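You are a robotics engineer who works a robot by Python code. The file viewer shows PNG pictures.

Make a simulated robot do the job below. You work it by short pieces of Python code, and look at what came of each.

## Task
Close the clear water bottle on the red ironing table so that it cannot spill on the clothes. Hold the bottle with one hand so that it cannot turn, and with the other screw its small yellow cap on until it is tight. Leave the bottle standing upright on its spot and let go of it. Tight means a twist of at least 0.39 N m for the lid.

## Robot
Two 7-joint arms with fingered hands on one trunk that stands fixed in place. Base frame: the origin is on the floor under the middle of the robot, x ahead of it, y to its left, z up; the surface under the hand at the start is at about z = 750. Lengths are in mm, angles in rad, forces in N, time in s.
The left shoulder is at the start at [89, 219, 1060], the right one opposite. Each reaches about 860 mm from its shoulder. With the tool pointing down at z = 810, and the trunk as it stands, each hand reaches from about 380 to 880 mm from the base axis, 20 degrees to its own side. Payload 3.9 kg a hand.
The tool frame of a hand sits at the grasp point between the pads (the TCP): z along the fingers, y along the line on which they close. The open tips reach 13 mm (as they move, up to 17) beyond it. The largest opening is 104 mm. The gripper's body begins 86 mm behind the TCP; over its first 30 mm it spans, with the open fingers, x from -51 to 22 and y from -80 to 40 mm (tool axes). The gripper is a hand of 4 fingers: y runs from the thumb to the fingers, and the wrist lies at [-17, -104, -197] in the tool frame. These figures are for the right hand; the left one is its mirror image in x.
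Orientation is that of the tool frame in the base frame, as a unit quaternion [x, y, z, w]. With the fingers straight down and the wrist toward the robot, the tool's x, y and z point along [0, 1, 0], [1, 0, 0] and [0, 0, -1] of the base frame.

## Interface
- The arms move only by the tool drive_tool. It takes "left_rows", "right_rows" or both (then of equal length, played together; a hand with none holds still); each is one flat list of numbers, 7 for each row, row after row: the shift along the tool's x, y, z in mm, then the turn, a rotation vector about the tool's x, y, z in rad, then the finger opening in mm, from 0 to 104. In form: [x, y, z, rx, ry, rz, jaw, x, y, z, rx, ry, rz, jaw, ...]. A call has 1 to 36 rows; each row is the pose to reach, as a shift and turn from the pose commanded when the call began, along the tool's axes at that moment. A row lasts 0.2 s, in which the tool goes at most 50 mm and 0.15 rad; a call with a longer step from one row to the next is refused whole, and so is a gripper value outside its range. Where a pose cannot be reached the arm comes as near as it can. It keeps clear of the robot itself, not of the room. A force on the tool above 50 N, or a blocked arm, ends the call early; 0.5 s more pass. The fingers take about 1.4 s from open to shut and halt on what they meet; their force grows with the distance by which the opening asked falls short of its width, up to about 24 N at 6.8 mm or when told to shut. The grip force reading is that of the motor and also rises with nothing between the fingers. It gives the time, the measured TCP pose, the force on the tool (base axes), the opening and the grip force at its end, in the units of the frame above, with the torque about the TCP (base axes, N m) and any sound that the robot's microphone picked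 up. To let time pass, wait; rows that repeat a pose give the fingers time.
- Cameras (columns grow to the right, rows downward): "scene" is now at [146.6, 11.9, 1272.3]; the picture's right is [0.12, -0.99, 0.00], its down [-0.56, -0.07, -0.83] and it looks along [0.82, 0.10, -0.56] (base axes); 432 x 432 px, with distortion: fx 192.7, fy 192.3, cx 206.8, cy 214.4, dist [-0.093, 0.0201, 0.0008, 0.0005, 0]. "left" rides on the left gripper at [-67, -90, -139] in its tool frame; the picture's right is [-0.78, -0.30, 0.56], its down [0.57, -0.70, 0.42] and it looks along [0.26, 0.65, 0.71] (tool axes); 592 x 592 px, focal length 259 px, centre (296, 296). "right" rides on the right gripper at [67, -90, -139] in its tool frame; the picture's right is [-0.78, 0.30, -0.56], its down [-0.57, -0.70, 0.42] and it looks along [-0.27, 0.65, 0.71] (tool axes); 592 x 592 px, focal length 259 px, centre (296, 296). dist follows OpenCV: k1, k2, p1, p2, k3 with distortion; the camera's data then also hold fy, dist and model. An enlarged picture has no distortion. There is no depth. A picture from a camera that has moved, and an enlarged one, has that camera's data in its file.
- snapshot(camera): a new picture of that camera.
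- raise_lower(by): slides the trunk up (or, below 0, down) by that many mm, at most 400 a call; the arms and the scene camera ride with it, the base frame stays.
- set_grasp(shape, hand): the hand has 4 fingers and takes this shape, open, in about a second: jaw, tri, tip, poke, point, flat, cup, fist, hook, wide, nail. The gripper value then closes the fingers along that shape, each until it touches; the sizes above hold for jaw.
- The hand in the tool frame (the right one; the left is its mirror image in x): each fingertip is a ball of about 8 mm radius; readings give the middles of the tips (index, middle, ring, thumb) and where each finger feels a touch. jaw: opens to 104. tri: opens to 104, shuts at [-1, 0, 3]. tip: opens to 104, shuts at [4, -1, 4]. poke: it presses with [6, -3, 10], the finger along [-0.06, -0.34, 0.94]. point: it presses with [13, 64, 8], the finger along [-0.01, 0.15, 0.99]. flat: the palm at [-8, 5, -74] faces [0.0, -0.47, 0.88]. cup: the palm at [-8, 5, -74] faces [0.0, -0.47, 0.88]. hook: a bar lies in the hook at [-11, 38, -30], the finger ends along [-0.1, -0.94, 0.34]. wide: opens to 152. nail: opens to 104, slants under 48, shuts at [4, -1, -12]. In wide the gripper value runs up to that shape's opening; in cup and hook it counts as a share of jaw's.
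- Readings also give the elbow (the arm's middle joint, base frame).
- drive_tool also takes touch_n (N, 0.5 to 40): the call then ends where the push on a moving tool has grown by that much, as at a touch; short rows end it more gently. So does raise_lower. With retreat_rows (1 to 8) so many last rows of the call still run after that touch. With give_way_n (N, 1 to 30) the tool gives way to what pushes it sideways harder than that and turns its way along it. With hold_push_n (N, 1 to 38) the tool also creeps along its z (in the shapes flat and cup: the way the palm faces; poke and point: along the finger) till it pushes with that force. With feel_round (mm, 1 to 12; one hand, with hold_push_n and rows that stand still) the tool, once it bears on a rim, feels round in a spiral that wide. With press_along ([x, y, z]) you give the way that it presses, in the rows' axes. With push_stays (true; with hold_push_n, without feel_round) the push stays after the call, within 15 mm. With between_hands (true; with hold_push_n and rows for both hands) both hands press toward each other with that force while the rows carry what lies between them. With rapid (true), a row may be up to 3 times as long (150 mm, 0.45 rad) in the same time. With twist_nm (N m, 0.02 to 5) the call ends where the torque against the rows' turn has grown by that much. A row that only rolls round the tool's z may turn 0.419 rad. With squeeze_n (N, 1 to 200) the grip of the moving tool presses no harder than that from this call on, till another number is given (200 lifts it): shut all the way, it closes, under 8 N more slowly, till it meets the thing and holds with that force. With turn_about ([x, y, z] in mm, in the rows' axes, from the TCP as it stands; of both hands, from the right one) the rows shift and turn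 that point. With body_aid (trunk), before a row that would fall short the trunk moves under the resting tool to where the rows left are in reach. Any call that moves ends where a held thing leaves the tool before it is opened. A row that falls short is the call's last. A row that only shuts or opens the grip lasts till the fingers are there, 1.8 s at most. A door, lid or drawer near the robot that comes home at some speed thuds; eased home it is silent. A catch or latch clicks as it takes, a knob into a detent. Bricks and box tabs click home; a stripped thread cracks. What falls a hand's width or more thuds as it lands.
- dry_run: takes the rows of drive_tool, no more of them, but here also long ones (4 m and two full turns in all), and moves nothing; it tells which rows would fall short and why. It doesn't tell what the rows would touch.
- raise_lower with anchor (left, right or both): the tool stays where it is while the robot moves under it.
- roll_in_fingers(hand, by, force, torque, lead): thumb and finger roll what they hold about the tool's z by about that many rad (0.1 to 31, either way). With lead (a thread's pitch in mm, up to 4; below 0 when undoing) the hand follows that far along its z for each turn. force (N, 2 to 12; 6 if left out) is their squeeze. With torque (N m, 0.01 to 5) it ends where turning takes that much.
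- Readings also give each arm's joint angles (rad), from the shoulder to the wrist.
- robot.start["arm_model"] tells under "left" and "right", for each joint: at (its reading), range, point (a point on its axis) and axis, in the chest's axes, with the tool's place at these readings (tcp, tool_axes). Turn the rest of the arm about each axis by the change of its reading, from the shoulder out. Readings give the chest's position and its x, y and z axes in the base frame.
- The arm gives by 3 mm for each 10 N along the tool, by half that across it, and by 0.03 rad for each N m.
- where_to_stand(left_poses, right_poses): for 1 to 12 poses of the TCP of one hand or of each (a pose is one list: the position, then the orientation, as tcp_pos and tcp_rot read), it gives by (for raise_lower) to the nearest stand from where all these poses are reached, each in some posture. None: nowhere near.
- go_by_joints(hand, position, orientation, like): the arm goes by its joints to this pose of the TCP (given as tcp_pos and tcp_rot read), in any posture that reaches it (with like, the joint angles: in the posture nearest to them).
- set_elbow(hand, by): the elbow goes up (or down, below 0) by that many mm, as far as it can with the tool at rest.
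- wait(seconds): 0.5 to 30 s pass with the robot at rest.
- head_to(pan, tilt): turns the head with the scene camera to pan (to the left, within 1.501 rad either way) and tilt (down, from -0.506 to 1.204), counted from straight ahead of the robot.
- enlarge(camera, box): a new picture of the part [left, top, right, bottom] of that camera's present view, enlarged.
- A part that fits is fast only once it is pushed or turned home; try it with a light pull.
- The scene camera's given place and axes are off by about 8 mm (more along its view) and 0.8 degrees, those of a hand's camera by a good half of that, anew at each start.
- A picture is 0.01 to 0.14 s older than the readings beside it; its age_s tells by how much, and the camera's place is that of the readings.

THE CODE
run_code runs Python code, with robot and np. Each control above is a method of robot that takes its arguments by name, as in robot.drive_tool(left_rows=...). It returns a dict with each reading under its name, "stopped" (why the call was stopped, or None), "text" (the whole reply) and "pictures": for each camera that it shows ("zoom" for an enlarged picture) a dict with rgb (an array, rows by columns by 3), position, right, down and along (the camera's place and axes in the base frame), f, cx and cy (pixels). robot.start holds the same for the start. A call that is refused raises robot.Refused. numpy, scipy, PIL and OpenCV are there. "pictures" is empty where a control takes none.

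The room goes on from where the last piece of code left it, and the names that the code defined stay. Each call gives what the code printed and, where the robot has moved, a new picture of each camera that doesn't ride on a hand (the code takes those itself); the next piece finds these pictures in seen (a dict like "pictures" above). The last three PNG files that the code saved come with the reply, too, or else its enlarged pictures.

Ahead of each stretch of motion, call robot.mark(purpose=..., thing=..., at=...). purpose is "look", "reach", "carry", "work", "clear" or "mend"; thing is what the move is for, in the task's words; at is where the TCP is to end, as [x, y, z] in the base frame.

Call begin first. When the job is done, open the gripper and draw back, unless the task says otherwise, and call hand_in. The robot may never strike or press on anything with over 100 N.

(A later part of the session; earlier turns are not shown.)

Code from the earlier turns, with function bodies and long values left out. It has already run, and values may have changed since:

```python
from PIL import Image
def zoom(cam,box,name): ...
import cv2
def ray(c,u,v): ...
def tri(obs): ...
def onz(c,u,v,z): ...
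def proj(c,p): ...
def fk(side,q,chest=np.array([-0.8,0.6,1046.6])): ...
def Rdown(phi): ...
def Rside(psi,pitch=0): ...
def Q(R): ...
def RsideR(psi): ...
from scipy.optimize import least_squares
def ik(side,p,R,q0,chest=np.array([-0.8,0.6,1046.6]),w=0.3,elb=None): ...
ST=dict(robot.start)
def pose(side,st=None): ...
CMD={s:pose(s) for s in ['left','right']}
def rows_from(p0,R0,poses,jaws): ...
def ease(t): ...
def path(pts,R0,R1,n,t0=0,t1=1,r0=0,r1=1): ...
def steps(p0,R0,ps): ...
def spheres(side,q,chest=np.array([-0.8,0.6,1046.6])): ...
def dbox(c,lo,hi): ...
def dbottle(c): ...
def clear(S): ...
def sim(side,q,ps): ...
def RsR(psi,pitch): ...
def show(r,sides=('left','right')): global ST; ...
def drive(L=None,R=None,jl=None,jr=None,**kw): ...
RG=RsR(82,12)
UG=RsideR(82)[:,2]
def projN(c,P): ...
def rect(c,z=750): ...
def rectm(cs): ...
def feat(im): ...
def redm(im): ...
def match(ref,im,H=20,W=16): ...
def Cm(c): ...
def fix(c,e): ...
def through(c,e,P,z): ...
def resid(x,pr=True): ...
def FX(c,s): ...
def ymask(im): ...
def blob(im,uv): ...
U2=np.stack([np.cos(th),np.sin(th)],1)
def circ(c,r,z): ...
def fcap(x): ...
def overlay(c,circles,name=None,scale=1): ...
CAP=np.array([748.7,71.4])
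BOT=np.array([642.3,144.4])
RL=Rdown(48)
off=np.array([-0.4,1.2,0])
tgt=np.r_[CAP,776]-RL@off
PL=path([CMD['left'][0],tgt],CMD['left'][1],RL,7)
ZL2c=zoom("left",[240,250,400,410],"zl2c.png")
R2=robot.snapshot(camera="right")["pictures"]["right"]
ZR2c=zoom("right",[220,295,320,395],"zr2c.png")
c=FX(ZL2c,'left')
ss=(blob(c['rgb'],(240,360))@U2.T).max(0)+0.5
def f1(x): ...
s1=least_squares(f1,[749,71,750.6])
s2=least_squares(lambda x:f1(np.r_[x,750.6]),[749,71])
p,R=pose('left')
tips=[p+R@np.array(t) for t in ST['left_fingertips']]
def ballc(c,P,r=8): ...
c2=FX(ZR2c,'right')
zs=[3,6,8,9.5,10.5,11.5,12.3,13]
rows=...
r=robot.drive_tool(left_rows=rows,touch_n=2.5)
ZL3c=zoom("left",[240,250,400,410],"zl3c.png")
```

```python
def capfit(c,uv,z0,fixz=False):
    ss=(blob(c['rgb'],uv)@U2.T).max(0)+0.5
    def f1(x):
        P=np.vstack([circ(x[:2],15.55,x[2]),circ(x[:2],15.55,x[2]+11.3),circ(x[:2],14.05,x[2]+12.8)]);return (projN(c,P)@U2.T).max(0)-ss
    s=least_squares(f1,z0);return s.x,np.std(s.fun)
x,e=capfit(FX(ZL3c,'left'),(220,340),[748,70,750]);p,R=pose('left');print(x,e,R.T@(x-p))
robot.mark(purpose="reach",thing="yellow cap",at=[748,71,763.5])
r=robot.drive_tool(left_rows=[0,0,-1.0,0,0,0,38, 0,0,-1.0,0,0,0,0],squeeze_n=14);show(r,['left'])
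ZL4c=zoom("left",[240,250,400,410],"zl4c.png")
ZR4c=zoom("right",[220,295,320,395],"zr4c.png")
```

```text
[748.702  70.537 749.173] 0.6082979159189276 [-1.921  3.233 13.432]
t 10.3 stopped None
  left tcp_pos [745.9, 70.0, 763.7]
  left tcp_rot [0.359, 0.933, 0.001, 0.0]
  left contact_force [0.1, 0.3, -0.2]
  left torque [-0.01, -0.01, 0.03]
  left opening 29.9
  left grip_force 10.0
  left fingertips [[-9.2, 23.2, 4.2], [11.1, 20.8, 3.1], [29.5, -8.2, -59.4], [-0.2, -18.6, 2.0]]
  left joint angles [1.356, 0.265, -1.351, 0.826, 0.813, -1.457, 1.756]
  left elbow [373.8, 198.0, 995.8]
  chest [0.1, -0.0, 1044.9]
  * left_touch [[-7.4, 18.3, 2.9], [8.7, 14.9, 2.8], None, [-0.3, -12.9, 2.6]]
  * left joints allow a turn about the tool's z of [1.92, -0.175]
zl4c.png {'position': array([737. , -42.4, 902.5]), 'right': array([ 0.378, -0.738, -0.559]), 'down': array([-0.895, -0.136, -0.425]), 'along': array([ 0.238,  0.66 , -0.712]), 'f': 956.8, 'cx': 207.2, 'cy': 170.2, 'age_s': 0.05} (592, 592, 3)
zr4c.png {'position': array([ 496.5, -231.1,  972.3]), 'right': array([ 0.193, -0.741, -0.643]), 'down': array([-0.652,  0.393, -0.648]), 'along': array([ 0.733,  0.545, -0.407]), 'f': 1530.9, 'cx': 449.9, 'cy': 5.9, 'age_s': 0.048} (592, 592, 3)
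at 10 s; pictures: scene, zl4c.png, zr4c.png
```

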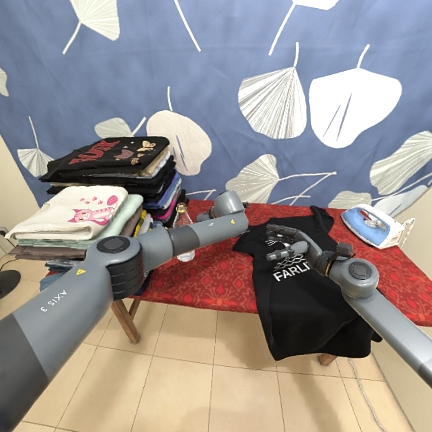

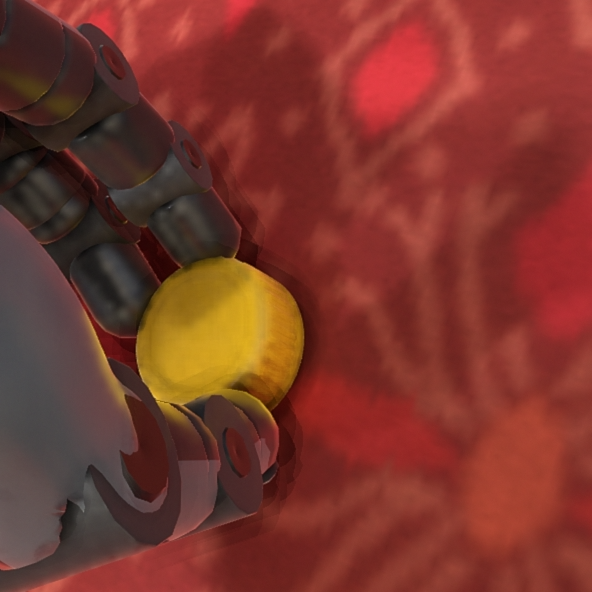

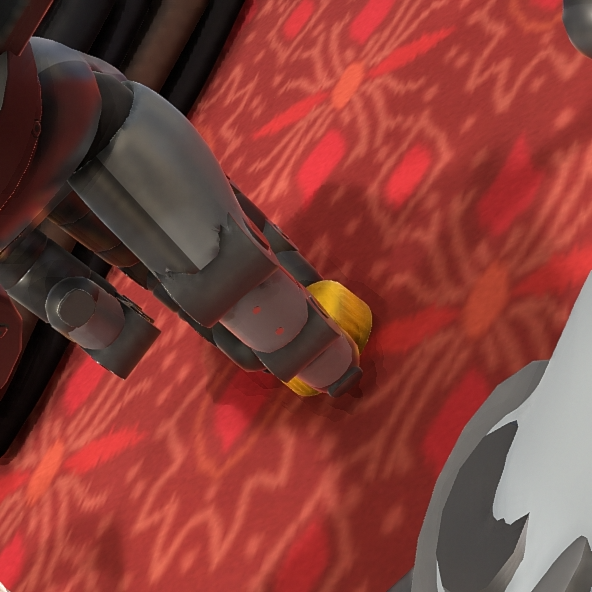

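```python
CMD['left']=(np.array([747.0,69.8,763.5]),Rdown(48));CMD['right']=pose('right')
offc=np.array([-2.2,3.0,0])
def neckpose(phi,z): 
    R=Rdown(phi);return (np.r_[BOT,z]-R@offc,R)
for phi0 in [70,80,90,100]:
    ps=[([747,69,900],Rdown(48)),([720,85,1000],Rdown(55)),neckpose(phi0,1000),neckpose(phi0,966)]+[neckpose(a,964) for a in np.arange(phi0-15,-121,-15)]
    t=robot.dry_run(left_rows=rows_from(*CMD['left'],ps,[0]*len(ps)))['text'].split('\n')[0]
    print(phi0,np.arange(phi0-15,-121,-15),t)
for dz in [0,60,100]:
    ch=np.array([0,0,1046.+dz]);q=np.array(ST['left_joint angles'])
    for p,R in path([[747,69,763],[747,69,900],[720,85,1000],neckpose(80,1000)[0]],Rdown(48),Rdown(80),10): q,e,er,P=ik('left',p,R,q,ch)
    print('dz',dz)
    for a in range(90,-121,-30):
        q,e,er,P=ik('left',*neckpose(a,964),q,ch);print('  ',a,q,round(e,1),round(er,3),P[3],clear(spheres('left',q,ch)))
```

```text
70 [  55   40   25   10   -5  -20  -35  -50  -65  -80  -95 -110] every row is in reach
80 [  65   50   35   20    5  -10  -25  -40  -55  -70  -85 -100 -115] every row is in reach
90 [  75   60   45   30   15    0  -15  -30  -45  -60  -75  -90 -105 -120] every row is in reach
100 [  85   70   55   40   25   10   -5  -20  -35  -50  -65  -80  -95 -110] every row is in reach
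dz 0
   90 [ 1.812  0.684 -1.553  1.336  1.552 -2.007  2.477] 0.0 0.0 [ 360.762  272.633 1158.498] {'bottle': (30, 'f'), 'near': (58, 'f'), 'far': (71, 'f'), 'table': (196, 'f')}
   60 [ 1.806  0.885 -1.562  1.656  1.372 -1.773  2.114] 0.0 0.0 [ 340.102  326.408 1167.858] {'bottle': (30, 'f'), 'near': (47, 'f'), 'far': (51, 'f'), 'table': (196, 'f')}
   30 [ 1.768  1.079 -1.548  1.86   1.241 -1.475  1.697] 0.0 0.0 [ 312.073  376.246 1166.411] {'bottle': (30, 'f'), 'near': (54, 'f'), 'far': (52, 'f'), 'table': (196, 'f')}
   0 [ 1.704  1.229 -1.503  1.927  1.272 -1.145  1.177] 0.0 0.0 [ 284.938  412.151 1158.44 ] {'bottle': (30, 'f'), 'near': (75, 'f'), 'far': (38, 'f'), 'table': (196, 'f')}
   -30 [ 1.61   1.275 -1.382  1.842  1.572 -0.95   0.462] 0.0 0.0 [ 276.473  425.727 1144.847] {'bottle': (30, 'f'), 'near': (78, 'thumb'), 'far': (57, 'f'), 'table': (196, 'f')}
   -60 [ 1.489  1.173 -1.169  1.593  1.949 -1.093 -0.326] 0.0 0.0 [ 297.252  413.817 1119.557] {'bottle': (30, 'f'), 'near': (56, 'thumb'), 'far': (61, 'palm'), 'table': (196, 'f')}
   -90 [ 1.477  0.96  -1.042  1.23   2.127 -1.452 -0.945] 0.0 0.0 [ 334.668  369.884 1102.84 ] {'bottle': (30, 'f'), 'near': (49, 'thumb'), 'far': (34, 'flange'), 'table': (196, 'f')}
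   -120 [ 1.579  0.661 -0.997  0.742  2.103 -1.872 -1.499] 0.0 0.0 [ 369.464  286.72  1106.943] {'bottle': (30, 'f'), 'near': (58, 'thumb'), 'far': (2, 'flange'), 'table': (196, 'f')}
dz 60
   90 [ 1.638  0.665 -1.457  1.375  1.408 -2.007  2.529] 0.0 0.0 [ 370.033  282.27  1170.608] {'bottle': (30, 'f'), 'near': (58, 'f'), 'far': (71, 'f'), 'table': (196, 'f')}
   60 [ 1.627  0.86  -1.491  1.685  1.228 -1.775  2.163] 0.0 0.0 [ 350.485  334.192 1181.193] {'bottle': (30, 'f'), 'near': (47, 'f'), 'far': (51, 'f'), 'table': (196, 'f')}
   30 [ 1.59   1.052 -1.497  1.884  1.091 -1.464  1.751] 0.0 0.0 [ 321.714  382.74  1184.535] {'bottle': (30, 'f'), 'near': (54, 'f'), 'far': (52, 'f'), 'table': (196, 'f')}
   0 [ 1.537  1.204 -1.471  1.952  1.112 -1.108  1.242] 0.0 0.0 [ 292.305  417.914 1183.182] {'bottle': (30, 'f'), 'near': (75, 'f'), 'far': (38, 'f'), 'table': (196, 'f')}
   -30 [ 1.47   1.256 -1.376  1.876  1.429 -0.872  0.516] 0.0 0.0 [ 280.529  430.98  1175.884] {'bottle': (30, 'f'), 'near': (78, 'thumb'), 'far': (57, 'f'), 'table': (196, 'f')}
   -60 [ 1.356  1.156 -1.149  1.637  1.861 -1.011 -0.328] 0.0 0.0 [ 297.68   419.497 1149.584] {'bottle': (30, 'f'), 'near': (56, 'thumb'), 'far': (61, 'palm'), 'table': (196, 'f')}
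   -90 [ 1.355  0.949 -1.022  1.283  2.064 -1.377 -0.973] 0.0 0.0 [ 333.253  376.787 1131.534] {'bottle': (30, 'f'), 'near': (49, 'thumb'), 'far': (34, 'flange'), 'table': (196, 'f')}
   -120 [ 1.463  0.673 -0.992  0.833  2.062 -1.786 -1.523] 0.0 0.0 [ 368.69   300.073 1134.756] {'bottle': (30, 'f'), 'near': (58, 'thumb'), 'far': (2, 'flange'), 'table': (196, 'f')}
dz 100
   90 [ 1.641 -0.096 -2.566  0.035  2.283 -1.854  1.94 ] 46.8 0.114 [ 351.89    97.675 1123.359] {'bottle': (15, 'f'), 'near': (72, 'f'), 'far': (37, 'f'), 'table': (194, 'thumb')}
   60 [ 1.644 -0.085 -2.566  0.035  2.247 -1.633  1.483] 82.7 0.205 [ 353.231   99.987 1125.26 ] {'bottle': (53, 'f'), 'near': (73, 'f'), 'far': (26, 'f'), 'table': (191, 'f')}
   30 [ 1.66  -0.017 -2.566  0.035  2.397 -1.399  0.934] 112.3 0.277 [ 361.044  115.753 1135.595] {'bottle': (60, 'thumb'), 'near': (92, 'f'), 'far': (24, 'f'), 'table': (185, 'f')}
   0 [ 1.67   0.113 -2.566  0.035  2.775 -1.244  0.216] 123.1 0.302 [ 372.339  148.658 1150.073] {'bottle': (42, 'thumb'), 'near': (113, 'palm'), 'far': (33, 'palm'), 'table': (182, 'f')}
   -30 [ 1.651  0.245 -2.231  0.035  2.862 -1.287 -0.512] 108.0 0.267 [ 378.185  177.356 1160.215] {'bottle': (47, 'thumb'), 'near': (76, 'thumb'), 'far': (-9, 'flange'), 'table': (180, 'f')}
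   -60 [ 1.628  0.311 -1.983  0.035  2.862 -1.465 -1.072] 76.4 0.189 [ 379.906  192.162 1164.131] {'bottle': (55, 'thumb'), 'near': (50, 'thumb'), 'far': (-23, 'palm'), 'table': (186, 'f')}
   -90 [ 1.624  0.314 -1.905  0.035  2.862 -1.676 -1.509] 40.3 0.098 [ 379.884  191.795 1165.134] {'bottle': (33, 'f'), 'near': (47, 'thumb'), 'far': (-18, 'flange'), 'table': (193, 'f')}
   -120 [ 1.766  0.593 -1.962  0.672  2.862 -1.583 -1.837] 0.0 0.0 [ 371.441  257.344 1228.756] {'bottle': (30, 'f'), 'near': (58, 'thumb'), 'far': (2, 'flange'), 'table': (196, 'f')}
at 10 s; pictures: scene
```

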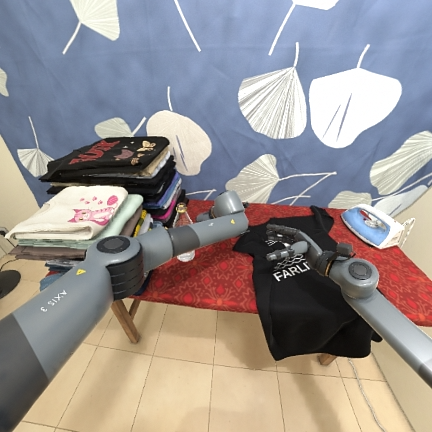

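```python
N=26
e=neckpose(75,992)
PL=path([CMD['left'][0],[747,68,830],[742,68,930],[700,98,995],e[0]],Rdown(48),e[1],N,0,0.85,0.35,0.85)
G=np.r_[BOT,848]+2*UG
PR=path([CMD['right'][0],G-130*UG+[0,0,10],G-50*UG+[0,0,1],G],CMD['right'][1],RG,N,0.3,1,0.3,1)
print(steps(*CMD['left'],PL),steps(*CMD['right'],PR))
sl_=sim('left',ST['left_joint angles'],PL);sr_=sim('right',ST['right_joint angles'],PR)
for i in range(0,N,2):
    i+=1
    SL=spheres('left',sl_[i][0]);SR=spheres('right',sr_[i][0])
    dm=min((round(np.linalg.norm(a-b)-ra-rb),na,nb) for a,ra,na in SL for b,rb,nb in SR)
    print(i,PL[i][0].round(),'capclear',round(dbottle(PL[i][0]-[0,0,5])-20),clear(SL)['bottle'],clear(SL)['near'],'R',sr_[i][0],clear(SR)['bottle'],clear(SR)['table'],dm)
d=robot.dry_run(left_rows=rows_from(*CMD['left'],PL,[0]*N),right_rows=rows_from(*CMD['right'],PR,[104]*N))['text'];print(d)
```

```text
(np.float64(24.28380913978681), np.float64(0.05678498711737707)) (np.float64(23.604926453014514), np.float64(0.00033729809374141186))
1 [747.  70. 770.] capclear 74 (41, 'fore') (53, 'elbow') R [ 0.236  0.895 -0.391  1.688 -1.069  0.4   -2.887] (228, 'f') (76, 'f') (77, 'cam', 'f')
3 [747.  69. 789.] capclear 74 (41, 'palm') (49, 'elbow') R [ 0.236  0.895 -0.391  1.688 -1.069  0.4   -2.887] (228, 'f') (76, 'f') (82, 'cam', 'f')
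5 [747.  69. 819.] capclear 74 (46, 'palm') (46, 'elbow') R [ 0.236  0.895 -0.391  1.688 -1.069  0.4   -2.887] (228, 'f') (76, 'f') (96, 'cam', 'f')
7 [748.  66. 858.] capclear 76 (58, 'palm') (51, 'elbow') R [ 0.236  0.895 -0.391  1.688 -1.07   0.4   -2.887] (228, 'f') (76, 'f') (120, 'cam', 'f')
9 [747.  65. 902.] capclear 78 (67, 'palm') (61, 'elbow') R [ 0.255  0.889 -0.417  1.687 -1.086  0.379 -2.871] (219, 'f') (75, 'f') (126, 'thumb', 'f')
11 [736.  72. 947.] capclear 79 (74, 'f') (69, 'elbow') R [ 0.306  0.874 -0.484  1.679 -1.128  0.327 -2.825] (195, 'f') (71, 'f') (118, 'thumb', 'f')
13 [714.  88. 984.] capclear 58 (54, 'f') (71, 'elbow') R [ 0.392  0.853 -0.591  1.658 -1.192  0.249 -2.746] (160, 'f') (66, 'f') (122, 'thumb', 'f')
15 [687. 108. 999.] capclear 32 (39, 'f') (73, 'elbow') R [ 0.519  0.831 -0.742  1.618 -1.268  0.145 -2.622] (118, 'f') (60, 'f') (124, 'thumb', 'f')
17 [662. 125. 998.] capclear 10 (37, 'f') (65, 'f') R [ 0.724  0.834 -0.998  1.563 -1.262 -0.019 -2.494] (76, 'f') (53, 'f') (123, 'thumb', 'f')
19 [646. 138. 994.] capclear 4 (40, 'f') (54, 'f') R [ 0.897  0.779 -1.216  1.503 -1.109 -0.161 -2.533] (41, 'f') (48, 'f') (118, 'thumb', 'f')
21 [639. 142. 992.] capclear 2 (40, 'f') (50, 'f') R [ 0.985  0.696 -1.314  1.441 -1.01  -0.228 -2.576] (20, 'f') (46, 'f') (102, 'thumb', 'cam')
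23 [639. 142. 992.] capclear 2 (40, 'f') (50, 'f') R [ 1.03   0.635 -1.357  1.393 -0.958 -0.259 -2.599] (14, 'f') (46, 'f') (87, 'thumb', 'cam')
25 [639. 142. 992.] capclear 2 (40, 'f') (50, 'f') R [ 1.044  0.613 -1.368  1.375 -0.942 -0.267 -2.605] (14, 'f') (46, 'f') (83, 'thumb', 'cam')
every row is in reach
left fingertips at the last pose, as now bent (base frame): [[653.0, 163.0, 989.0], [633.0, 166.0, 989.0], [608.0, 144.0, 1051.0], [634.0, 125.0, 990.0]]
right fingertips at the last pose, as now bent (base frame): [[700.0, 143.0, 860.0], [701.0, 139.0, 837.0], [699.0, 130.0, 815.0], [582.0, 155.0, 848.0]]
at 10 s; pictures: scene
```

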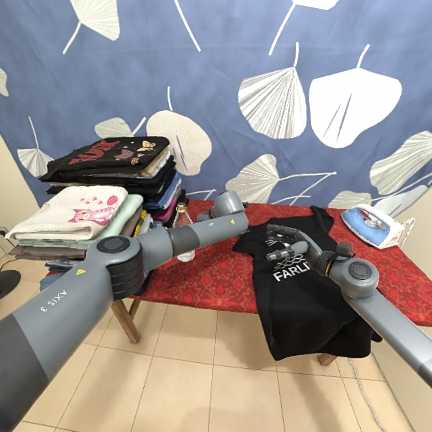

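```python
N=24
PL=path([CMD['left'][0],[747,68,830],[742,68,930],[700,98,997],e[0]],Rdown(48),e[1],N,0,0.95,0.35,0.95)
PR=path([CMD['right'][0],G-150*UG+[0,0,10],G-55*UG],CMD['right'][1],RG,N,0.3,1,0.3,1)
print(steps(*CMD['left'],PL),steps(*CMD['right'],PR))
robot.mark(purpose="carry",thing="yellow cap",at=[float(v) for v in e[0]])
r=drive(PL,PR,0,104);show(r);print(CMD['left'][0],CMD['right'][0])
S5=dict(r)
L5=robot.snapshot(camera="left")["pictures"]["left"];R5=robot.snapshot(camera="right")["pictures"]["right"]
Image.fromarray(L5['rgb']).save("l5.png");Image.fromarray(R5['rgb']).save("r5.png")
ZS5=zoom("scene",[145,160,217,232],"zs5.png")
```

```text
(np.float64(23.93505529122503), np.float64(0.05129009757853269)) (np.float64(20.48316117930689), np.float64(0.0003661360042267791))
t 15.8 stopped None
  left tcp_pos [637.2, 143.0, 991.5]
  left tcp_rot [0.128, 0.992, 0.0, 0.0]
  left contact_force [0.2, 0.1, -0.8]
  left torque [0.01, -0.01, 0.0]
  left opening 26.9
  left grip_force 9.8
  left fingertips [[-8.3, 22.4, 4.0], [10.6, 19.8, 3.2], [30.3, -3.5, -64.2], [-1.5, -19.2, 1.1]]
  left joint angles [1.787, 0.785, -1.459, 1.487, 1.422, -1.983, 2.269]
  left elbow [353.2, 304.1, 1159.0]
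  right tcp_pos [634.5, 92.9, 848.3]
  right tcp_rot [0.585, 0.511, 0.476, -0.413]
  right contact_force [-0.3, -0.1, -0.2]
  right torque [0.01, 0.0, 0.01]
  right opening 103.9
  right grip_force 0.1
  right fingertips [[12.1, 58.0, 3.4], [-10.9, 60.1, 4.4], [-35.7, 59.9, -0.9], [-0.8, -59.7, 1.1]]
  right joint angles [0.937, 0.766, -1.037, 1.607, -2.88, 0.204, -0.757]
  right elbow [315.3, -365.7, 947.2]
  chest [0.7, 0.9, 1047.4]
  * left_touch [[-7.7, 17.4, 4.5], [8.5, 13.7, 2.6], None, [-1.2, -13.1, 2.7]]
  * left joints allow a turn about the tool's z of [3.491, -0.873]
  * right joints allow a turn about the tool's z of [2.793, -1.92]
[639.399 142.072 992.   ] [634.924  91.916 848.   ]
zs5.png {'position': array([ 146.7,   11.7, 1272.6]), 'right': array([ 0.122, -0.993, -0.   ]), 'down': array([-0.56 , -0.069, -0.826]), 'along': array([ 0.82 ,  0.101, -0.564]), 'f': 1135.6, 'cx': 371.1, 'cy': 326.9, 'age_s': 0.033} (432, 432, 3)
at 16 s; pictures: scene, l5.png, r5.png, zs5.png
```

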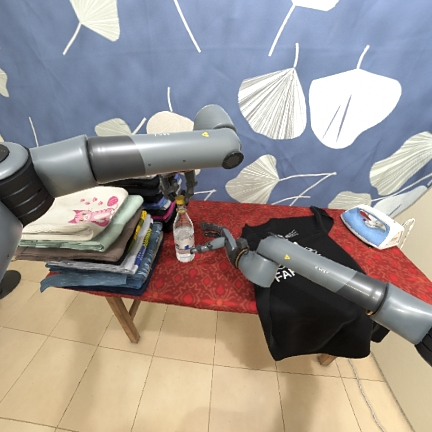

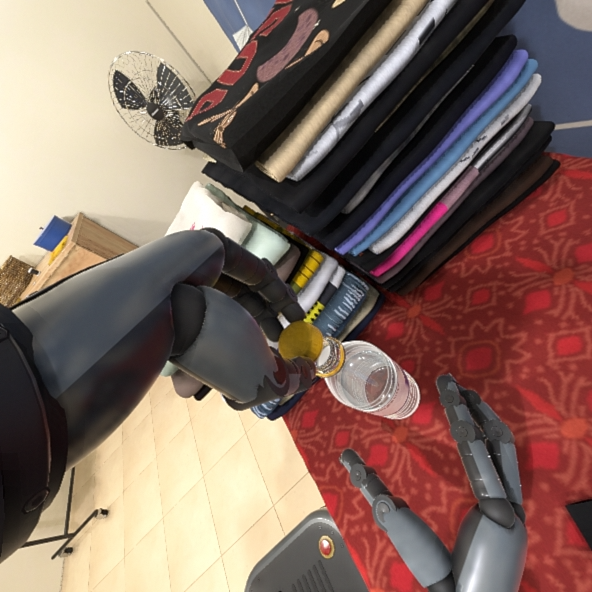

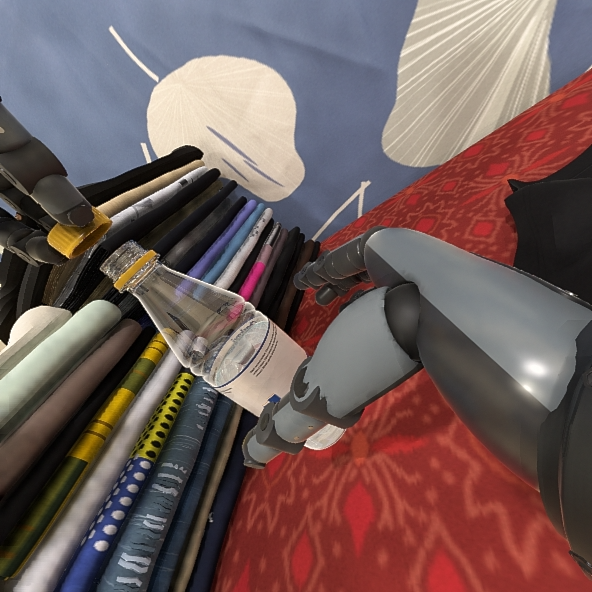

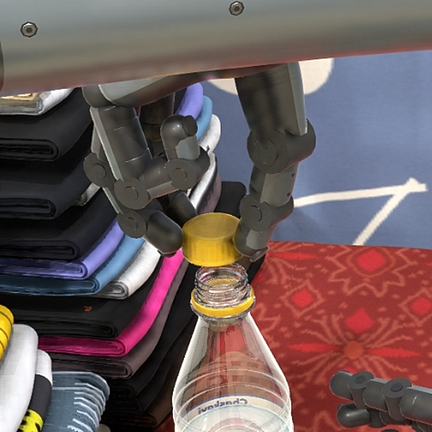

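```python
ZR5=zoom("right",[30,185,350,505],"tmp.png");ZL5=zoom("left",[260,290,520,550],"tmp2.png");ZR5n=zoom("right",[35,185,175,325],"tmp3.png")
def bottle_circles(B): return [circ(B,12.7,961.5),circ(B,16.5,945),circ(B,32,862),circ(B,32,811),circ(B,31,756)]
pr,Rr=pose('right');tipsR=[pr+Rr@np.array(t) for t in ST['right_fingertips']]
c=FX(ZR5,'right');overlay(c,bottle_circles(BOT)+[ballc(c,t) for t in tipsR],'o1.png',1.6)
c=FX(ZL5,'left');overlay(c,bottle_circles(BOT)+[ballc(c,t) for t in tipsR],'o2.png',1.6)
Image.fromarray(ZR5n['rgb']).save('o3.png')
import os
for f in ['tmp.png','tmp2.png','tmp3.png']: os.remove(f)
P2=path([CMD['right'][0],G],RG,RG,6)
print(robot.dry_run(right_rows=rows_from(*CMD['right'],P2,[104]*6))['text'])
```

```text
tmp.png {'position': array([529. , -16.5, 941.3]), 'right': array([ 0.202, -0.739, -0.642]), 'down': array([-0.653,  0.387, -0.651]), 'along': array([ 0.73 ,  0.551, -0.405]), 'f': 478.4, 'cx': 492.1, 'cy': 205.3, 'age_s': 0.042} (592, 592, 3)
tmp2.png {'position': array([ 681.6,   40.7, 1131.1]), 'right': array([ 0.675, -0.484, -0.558]), 'down': array([-0.732, -0.533, -0.423]), 'along': array([-0.093,  0.694, -0.714]), 'f': 588.8, 'cx': 82.0, 'cy': 13.7, 'age_s': 0.045} (592, 592, 3)
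tmp3.png {'position': array([529. , -16.5, 941.3]), 'right': array([ 0.202, -0.739, -0.642]), 'down': array([-0.653,  0.387, -0.651]), 'along': array([ 0.73 ,  0.551, -0.405]), 'f': 1093.5, 'cx': 1103.7, 'cy': 469.4, 'age_s': 0.042} (592, 592, 3)
every row is in reach
right fingertips at the last pose, as now bent (base frame): [[700.0, 143.0, 860.0], [701.0, 139.0, 837.0], [699.0, 131.0, 814.0], [582.0, 155.0, 848.0]]
at 16 s; pictures: scene, o1.png, o2.png, o3.png
```

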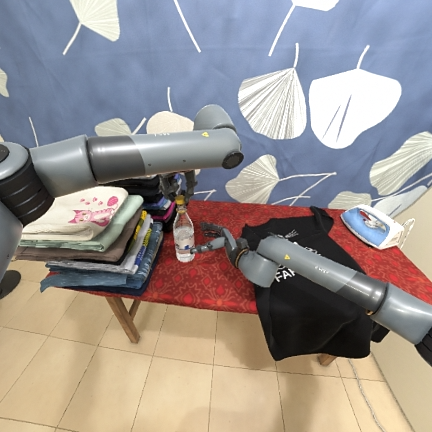

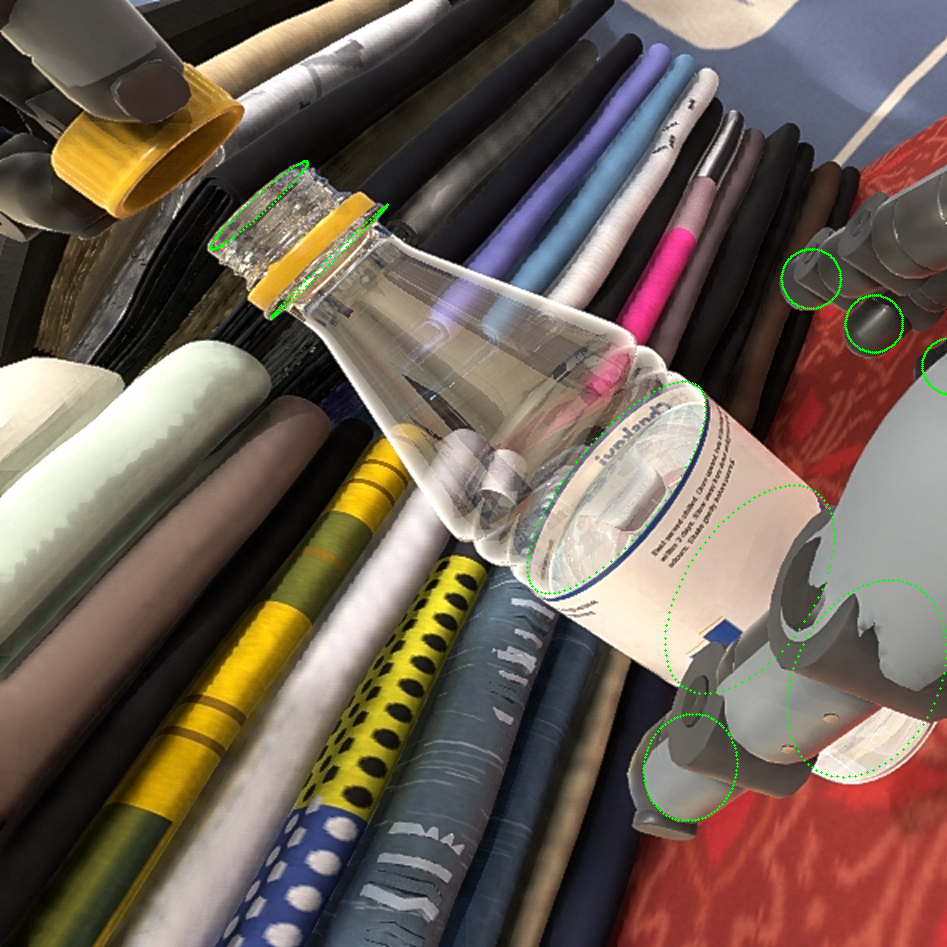

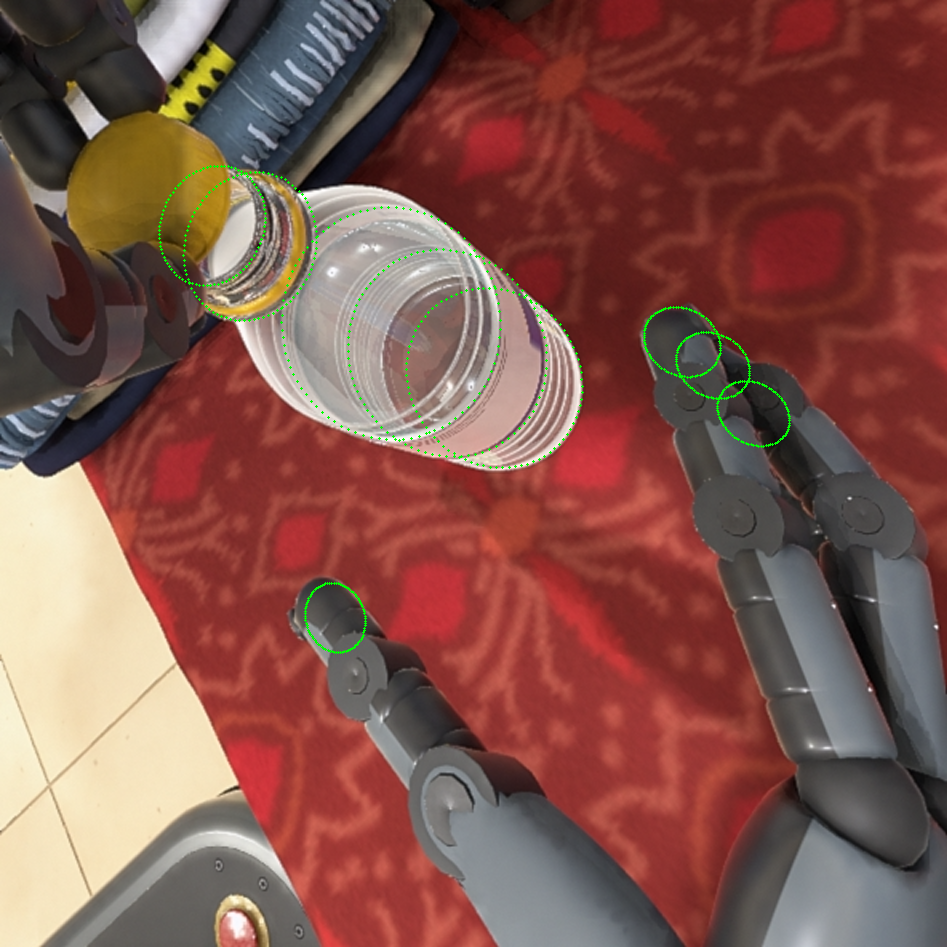

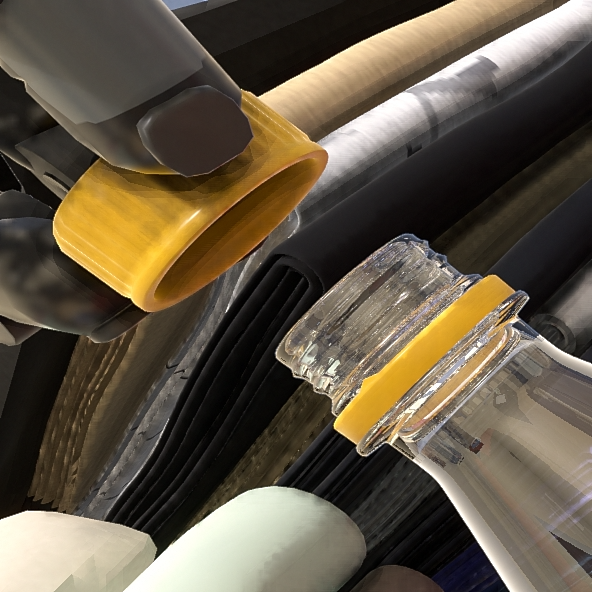

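```python
robot.mark(purpose="reach",thing="clear water bottle",at=[float(v) for v in G])
P2=path([CMD['right'][0],G],RG,RG,6)
ps=P2+[(G,RG)]*3
r=drive(None,ps,None,[104,102,98,93,88,82,76,70,0],squeeze_n=7);show(r)
R6=robot.snapshot(camera="right")["pictures"]["right"];Image.fromarray(R6['rgb']).save("r6.png")
ZL6=zoom("left",[260,290,520,550],"zl6.png")
```

```text
t 19.8 stopped None
  left tcp_pos [637.3, 142.9, 991.5]
  left tcp_rot [0.128, 0.992, 0.0, 0.0]
  left contact_force [0.2, 0.1, -0.3]
  left torque [-0.01, 0.0, 0.01]
  left opening 26.2
  left grip_force 9.6
  left fingertips [[-9.1, 22.7, 4.3], [10.6, 19.8, 3.2], [30.3, -3.5, -64.2], [-1.5, -19.2, 1.1]]
  left joint angles [1.787, 0.785, -1.459, 1.487, 1.422, -1.983, 2.269]
  left elbow [352.9, 299.4, 1162.2]
  right tcp_pos [641.1, 145.5, 848.0]
  right tcp_rot [0.584, 0.511, 0.476, -0.413]
  right contact_force [0.4, -0.8, 0.6]
  right torque [-0.02, -0.04, 0.0]
  right opening 56.8
  right grip_force 7.2
  right fingertips [[10.2, 36.2, 4.3], [-11.0, 38.4, 4.5], [-33.4, 38.1, 0.1], [0.3, -36.4, 2.7]]
  right joint angles [0.888, 0.559, -0.934, 1.454, -2.695, 0.227, -1.108]
  right elbow [317.2, -319.1, 912.2]
  chest [0.8, 1.0, 1047.3]
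  * left_mean force [0.05, -0.04, 0.03]
  * left_touch [[-6.7, 17.4, 3.2], [8.7, 13.6, 3.6], None, [0.0, -12.1, 2.6]]
  * right_mean force [0.66, -0.2, 0.4]
  * right_touch [[9.2, 30.9, 0.9], [-12.1, 31.2, 2.2], [-33.2, 31.0, 1.6], [0.4, -30.0, 1.2]]
  * right joints allow a turn about the tool's z of [2.443, -1.571]
zl6.png {'position': array([ 681.6,   40.6, 1131.1]), 'right': array([ 0.674, -0.484, -0.558]), 'down': array([-0.733, -0.533, -0.423]), 'along': array([-0.092,  0.694, -0.714]), 'f': 588.8, 'cx': 82.0, 'cy': 13.7, 'age_s': 0.031} (592, 592, 3)
at 20 s; pictures: scene, r6.png, zl6.png
```

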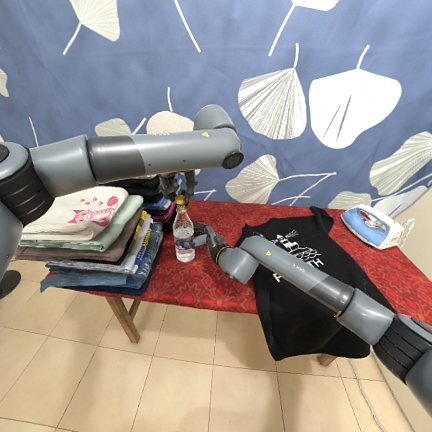

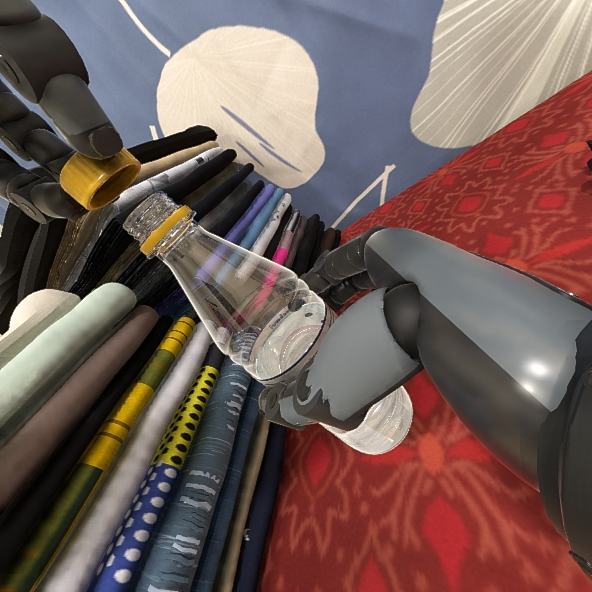

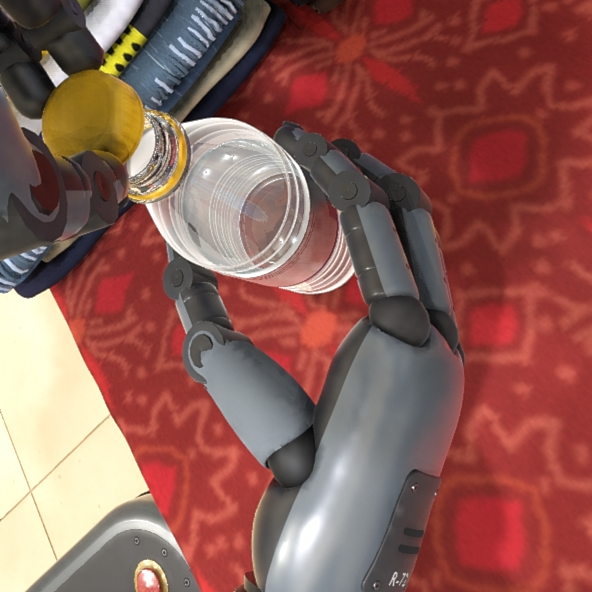

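```python
robot.mark(purpose="work",thing="clear water bottle",at=[float(v) for v in G])
r=robot.drive_tool(right_rows=[0,0,0,0,0,0,0]*2,squeeze_n=20);show(r)
ZR7=zoom("right",[50,135,200,285],"zr7.png")
ZL7=zoom("left",[260,300,360,400],"zl7.png")
ZS7=zoom("scene",[145,160,217,232],"zs7.png")
```

```text
t 20.5 stopped None
  left tcp_pos [637.3, 143.1, 991.4]
  left tcp_rot [0.128, 0.992, 0.0, 0.0]
  left contact_force [-0.5, 0.4, 0.2]
  left torque [0.0, 0.0, -0.02]
  left opening 26.2
  left grip_force 9.7
  left fingertips [[-9.1, 22.7, 4.3], [10.6, 19.8, 3.2], [30.3, -3.5, -64.2], [-1.5, -19.2, 1.1]]
  left joint angles [1.787, 0.785, -1.459, 1.487, 1.422, -1.983, 2.269]
  left elbow [352.6, 305.1, 1161.6]
  right tcp_pos [641.2, 145.8, 847.9]
  right tcp_rot [0.584, 0.511, 0.476, -0.413]
  right contact_force [1.3, -0.6, 0.5]
  right torque [-0.03, -0.03, 0.02]
  right opening 52.6
  right grip_force 20.4
  right fingertips [[10.5, 35.0, 3.2], [-10.4, 36.7, 4.4], [-33.8, 36.7, 0.9], [-0.6, -33.8, 3.5]]
  right joint angles [0.888, 0.559, -0.932, 1.454, -2.695, 0.227, -1.108]
  right elbow [318.1, -316.2, 914.8]
  chest [0.8, 1.0, 1047.3]
  * left_mean force [-0.08, 0.02, -0.13]
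  * left_touch [[-7.6, 16.9, 4.1], [8.6, 14.6, 2.4], None, [-1.3, -13.5, 2.6]]
  * right_mean force [0.97, 0.23, 0.77]
  * right_touch [[9.9, 30.3, 1.6], [-12.3, 30.6, 2.3], [-32.1, 30.7, 2.0], [-0.2, -29.6, 2.5]]
  * right joints allow a turn about the tool's z of [2.443, -1.571]
zr7.png {'position': array([535.1,  37. , 941.4]), 'right': array([ 0.203, -0.739, -0.643]), 'down': array([-0.65 ,  0.39 , -0.652]), 'along': array([ 0.732,  0.55 , -0.402]), 'f': 1020.6, 'cx': 970.9, 'cy': 635.4, 'age_s': 0.049} (592, 592, 3)
zl7.png {'position': array([ 681.7,   40.8, 1131. ]), 'right': array([ 0.675, -0.484, -0.558]), 'down': array([-0.732, -0.533, -0.423]), 'along': array([-0.093,  0.694, -0.714]), 'f': 1530.9, 'cx': 213.1, 'cy': -23.7, 'age_s': 0.052} (592, 592, 3)
zs7.png {'position': array([ 146.8,   11.9, 1272.4]), 'right': array([ 0.122, -0.993,  0.   ]), 'down': array([-0.56 , -0.069, -0.826]), 'along': array([ 0.82 ,  0.101, -0.564]), 'f': 1135.6, 'cx': 371.1, 'cy': 326.9, 'age_s': 0.04} (432, 432, 3)
at 21 s; pictures: scene, zr7.png, zl7.png, zs7.png
```

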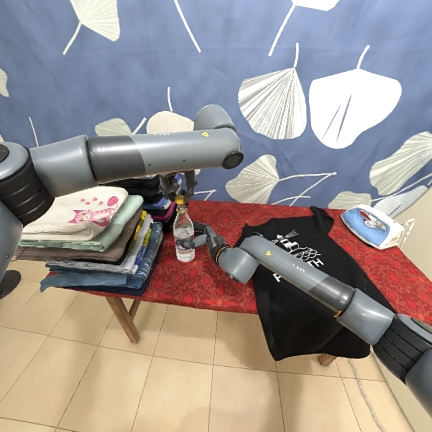

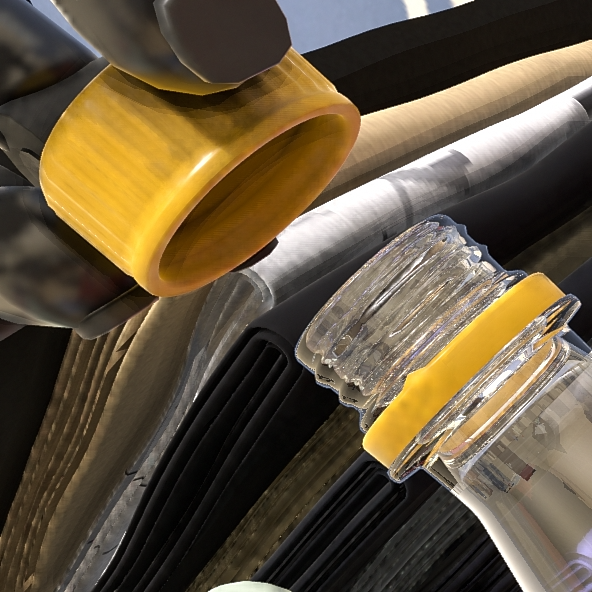

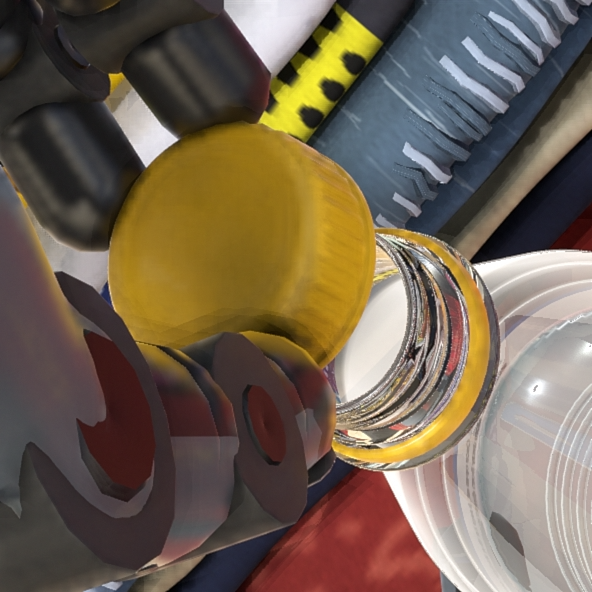

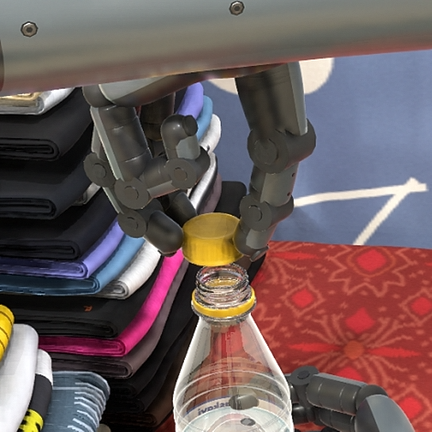

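```python
def virt(c,P,ppm=10,size=(600,700)):
    d=np.array(P,float)-c['position'];D=np.linalg.norm(d);a=d/D;rt=np.cross(a,[0,0,1]);rt/=np.linalg.norm(rt);dn=np.cross(a,rt)
    v={'position':c['position'],'right':rt,'down':dn,'along':a,'f':ppm*D,'cx':size[0]/2,'cy':size[1]/2}
    uu,vv=np.meshgrid(np.arange(size[0])+.5,np.arange(size[1])+.5)
    Pw=c['position']+100*(a+((uu-v['cx'])/v['f'])[...,None]*rt+((vv-v['cy'])/v['f'])[...,None]*dn)
    uv=(projN(c,Pw)-.5).astype(np.float32);v['rgb']=cv2.remap(c['rgb'],uv[...,0],uv[...,1],cv2.INTER_CUBIC);return v
def circ3(c,n,r,h):
    n=np.array(n,float);n/=np.linalg.norm(n);a=np.cross([0,1,0],n);a/=np.linalg.norm(a);b=np.cross(n,a)
    return np.array(c)+h*n+r*(U2[:,:1]*a+U2[:,1:]*b)
cR,cL,cS=FX(ZR7,'right'),FX(ZL7,'left'),FX(ZS7,'scene')
P0=np.r_[BOT,968]
VR,VL,VS=virt(cR,P0),virt(cL,P0),virt(cS,P0)
def grid(v):
    im=v['rgb'].copy()
    for x in range(0,im.shape[1],50): im[:8,x]=255;im[-8:,x]=255
    for y in range(0,im.shape[0],50): im[y,:8]=255;im[y,-8:]=255
    return im
for v,n in [(VR,'o1.png'),(VL,'o2.png'),(VS,'o3.png')]:
    overlay(v,[circ(BOT,12.7,961.5),circ(BOT,16.5,945),circ(BOT,15.2,950),circ(BOT,15.5,978.5),circ(BOT,15,991.3)],n)
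```

```text
at 21 s; pictures: o1.png, o2.png, o3.png
```

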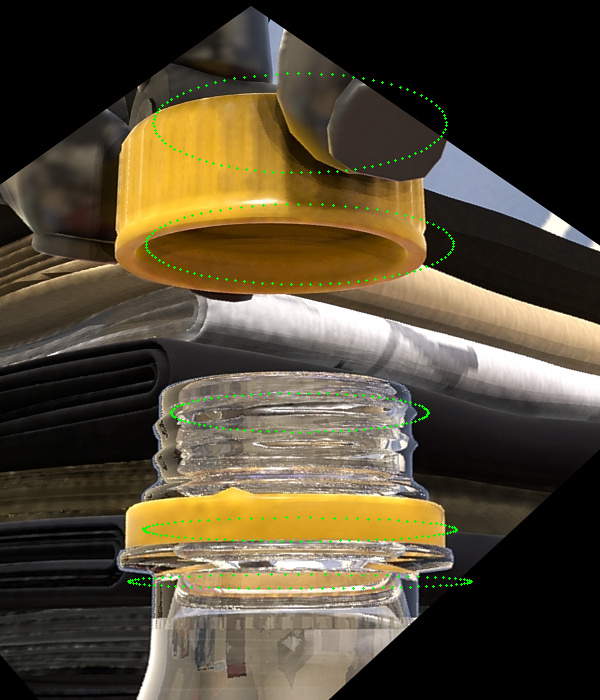

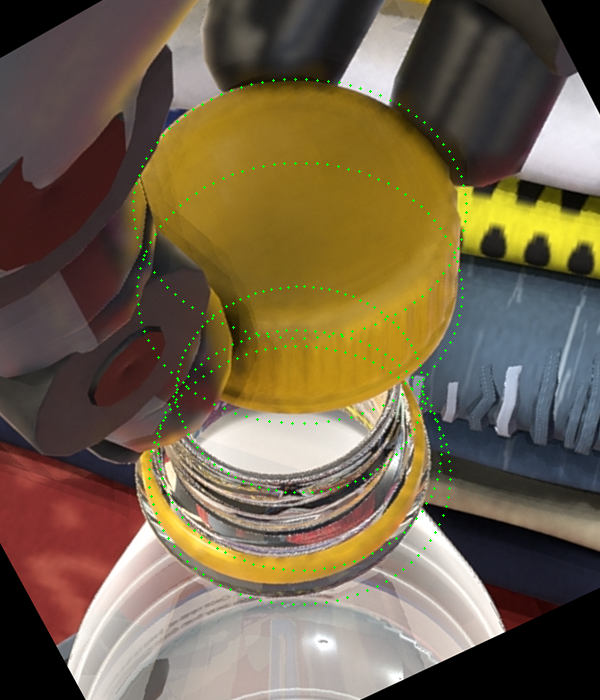

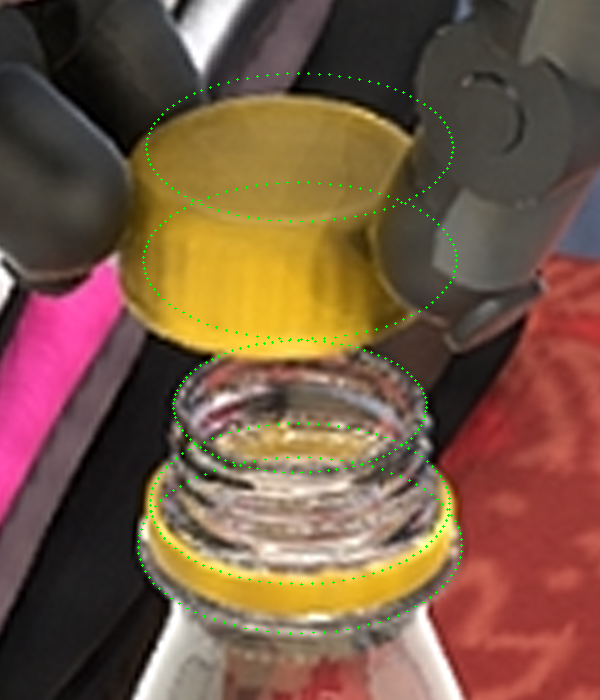

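```python
RLn=Rdown(75);dv=RLn.T@np.array([-0.5,-2.6,-12.0])
robot.mark(purpose="carry",thing="yellow cap",at=[637,140.5,972])
rows=[]
for f,g in [(0.35,0.2),(0.8,0.55),(1,0.85),(1,1)]: rows+=[dv[0]*f,dv[1]*f,dv[2]*g,0,0,0,0]
r=robot.drive_tool(left_rows=[float(v) for v in rows]);show(r)
def looks(P=None,extra=None):
    P=np.r_[BOT,962] if P is None else P
    out=[]
    for cam,half in [('right',85),('left',70),('scene',36)]:
        c=robot.snapshot(camera=cam)['pictures'][cam];u,v=proj(FX(c,cam),P)
        z=robot.enlarge(camera=cam,box=[int(u-half),int(v-half),int(u-half)+2*half,int(v-half)+2*half])['pictures']['zoom']
        out.append(virt(FX(z,cam),P,size=(600,600)))
    Image.fromarray(np.hstack([grid(v) for v in out])).save('look.png');return out
V8=looks()
```

```text
t 21.8 stopped None
  left tcp_pos [637.8, 140.6, 979.0]
  left tcp_rot [0.128, 0.992, 0.0, 0.0]
  left contact_force [0.5, -0.1, -0.2]
  left torque [-0.01, 0.01, 0.0]
  left opening 26.2
  left grip_force 10.4
  left fingertips [[-9.1, 22.7, 4.3], [10.6, 19.8, 3.2], [30.3, -3.5, -64.2], [-1.5, -19.2, 1.1]]
  left joint angles [1.864, 0.785, -1.592, 1.499, 1.506, -1.894, 2.295]
  left elbow [350.2, 295.0, 1177.8]
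  right tcp_pos [641.1, 145.6, 847.9]
  right tcp_rot [0.583, 0.512, 0.477, -0.413]
  right contact_force [1.2, -0.5, 1.1]
  right torque [-0.03, -0.05, 0.01]
  right opening 51.6
  right grip_force 19.8
  right fingertips [[10.5, 35.0, 3.2], [-10.9, 35.6, 3.6], [-33.2, 35.7, 0.7], [-0.6, -33.8, 3.5]]
  right joint angles [0.888, 0.559, -0.934, 1.452, -2.695, 0.225, -1.11]
  right elbow [318.1, -316.2, 914.8]
  chest [0.6, 1.0, 1047.6]
  * left_touch [[-7.3, 17.3, 3.3], [8.2, 13.6, 3.1], None, [-1.4, -12.8, 3.3]]
  * right_touch [[9.5, 30.0, 1.8], [-12.6, 30.4, 1.3], [-32.2, 31.7, 1.5], [0.4, -28.9, 2.1]]
  * left joints allow a turn about the tool's z of [3.491, -0.873]
at 22 s; pictures: scene, look.png
```

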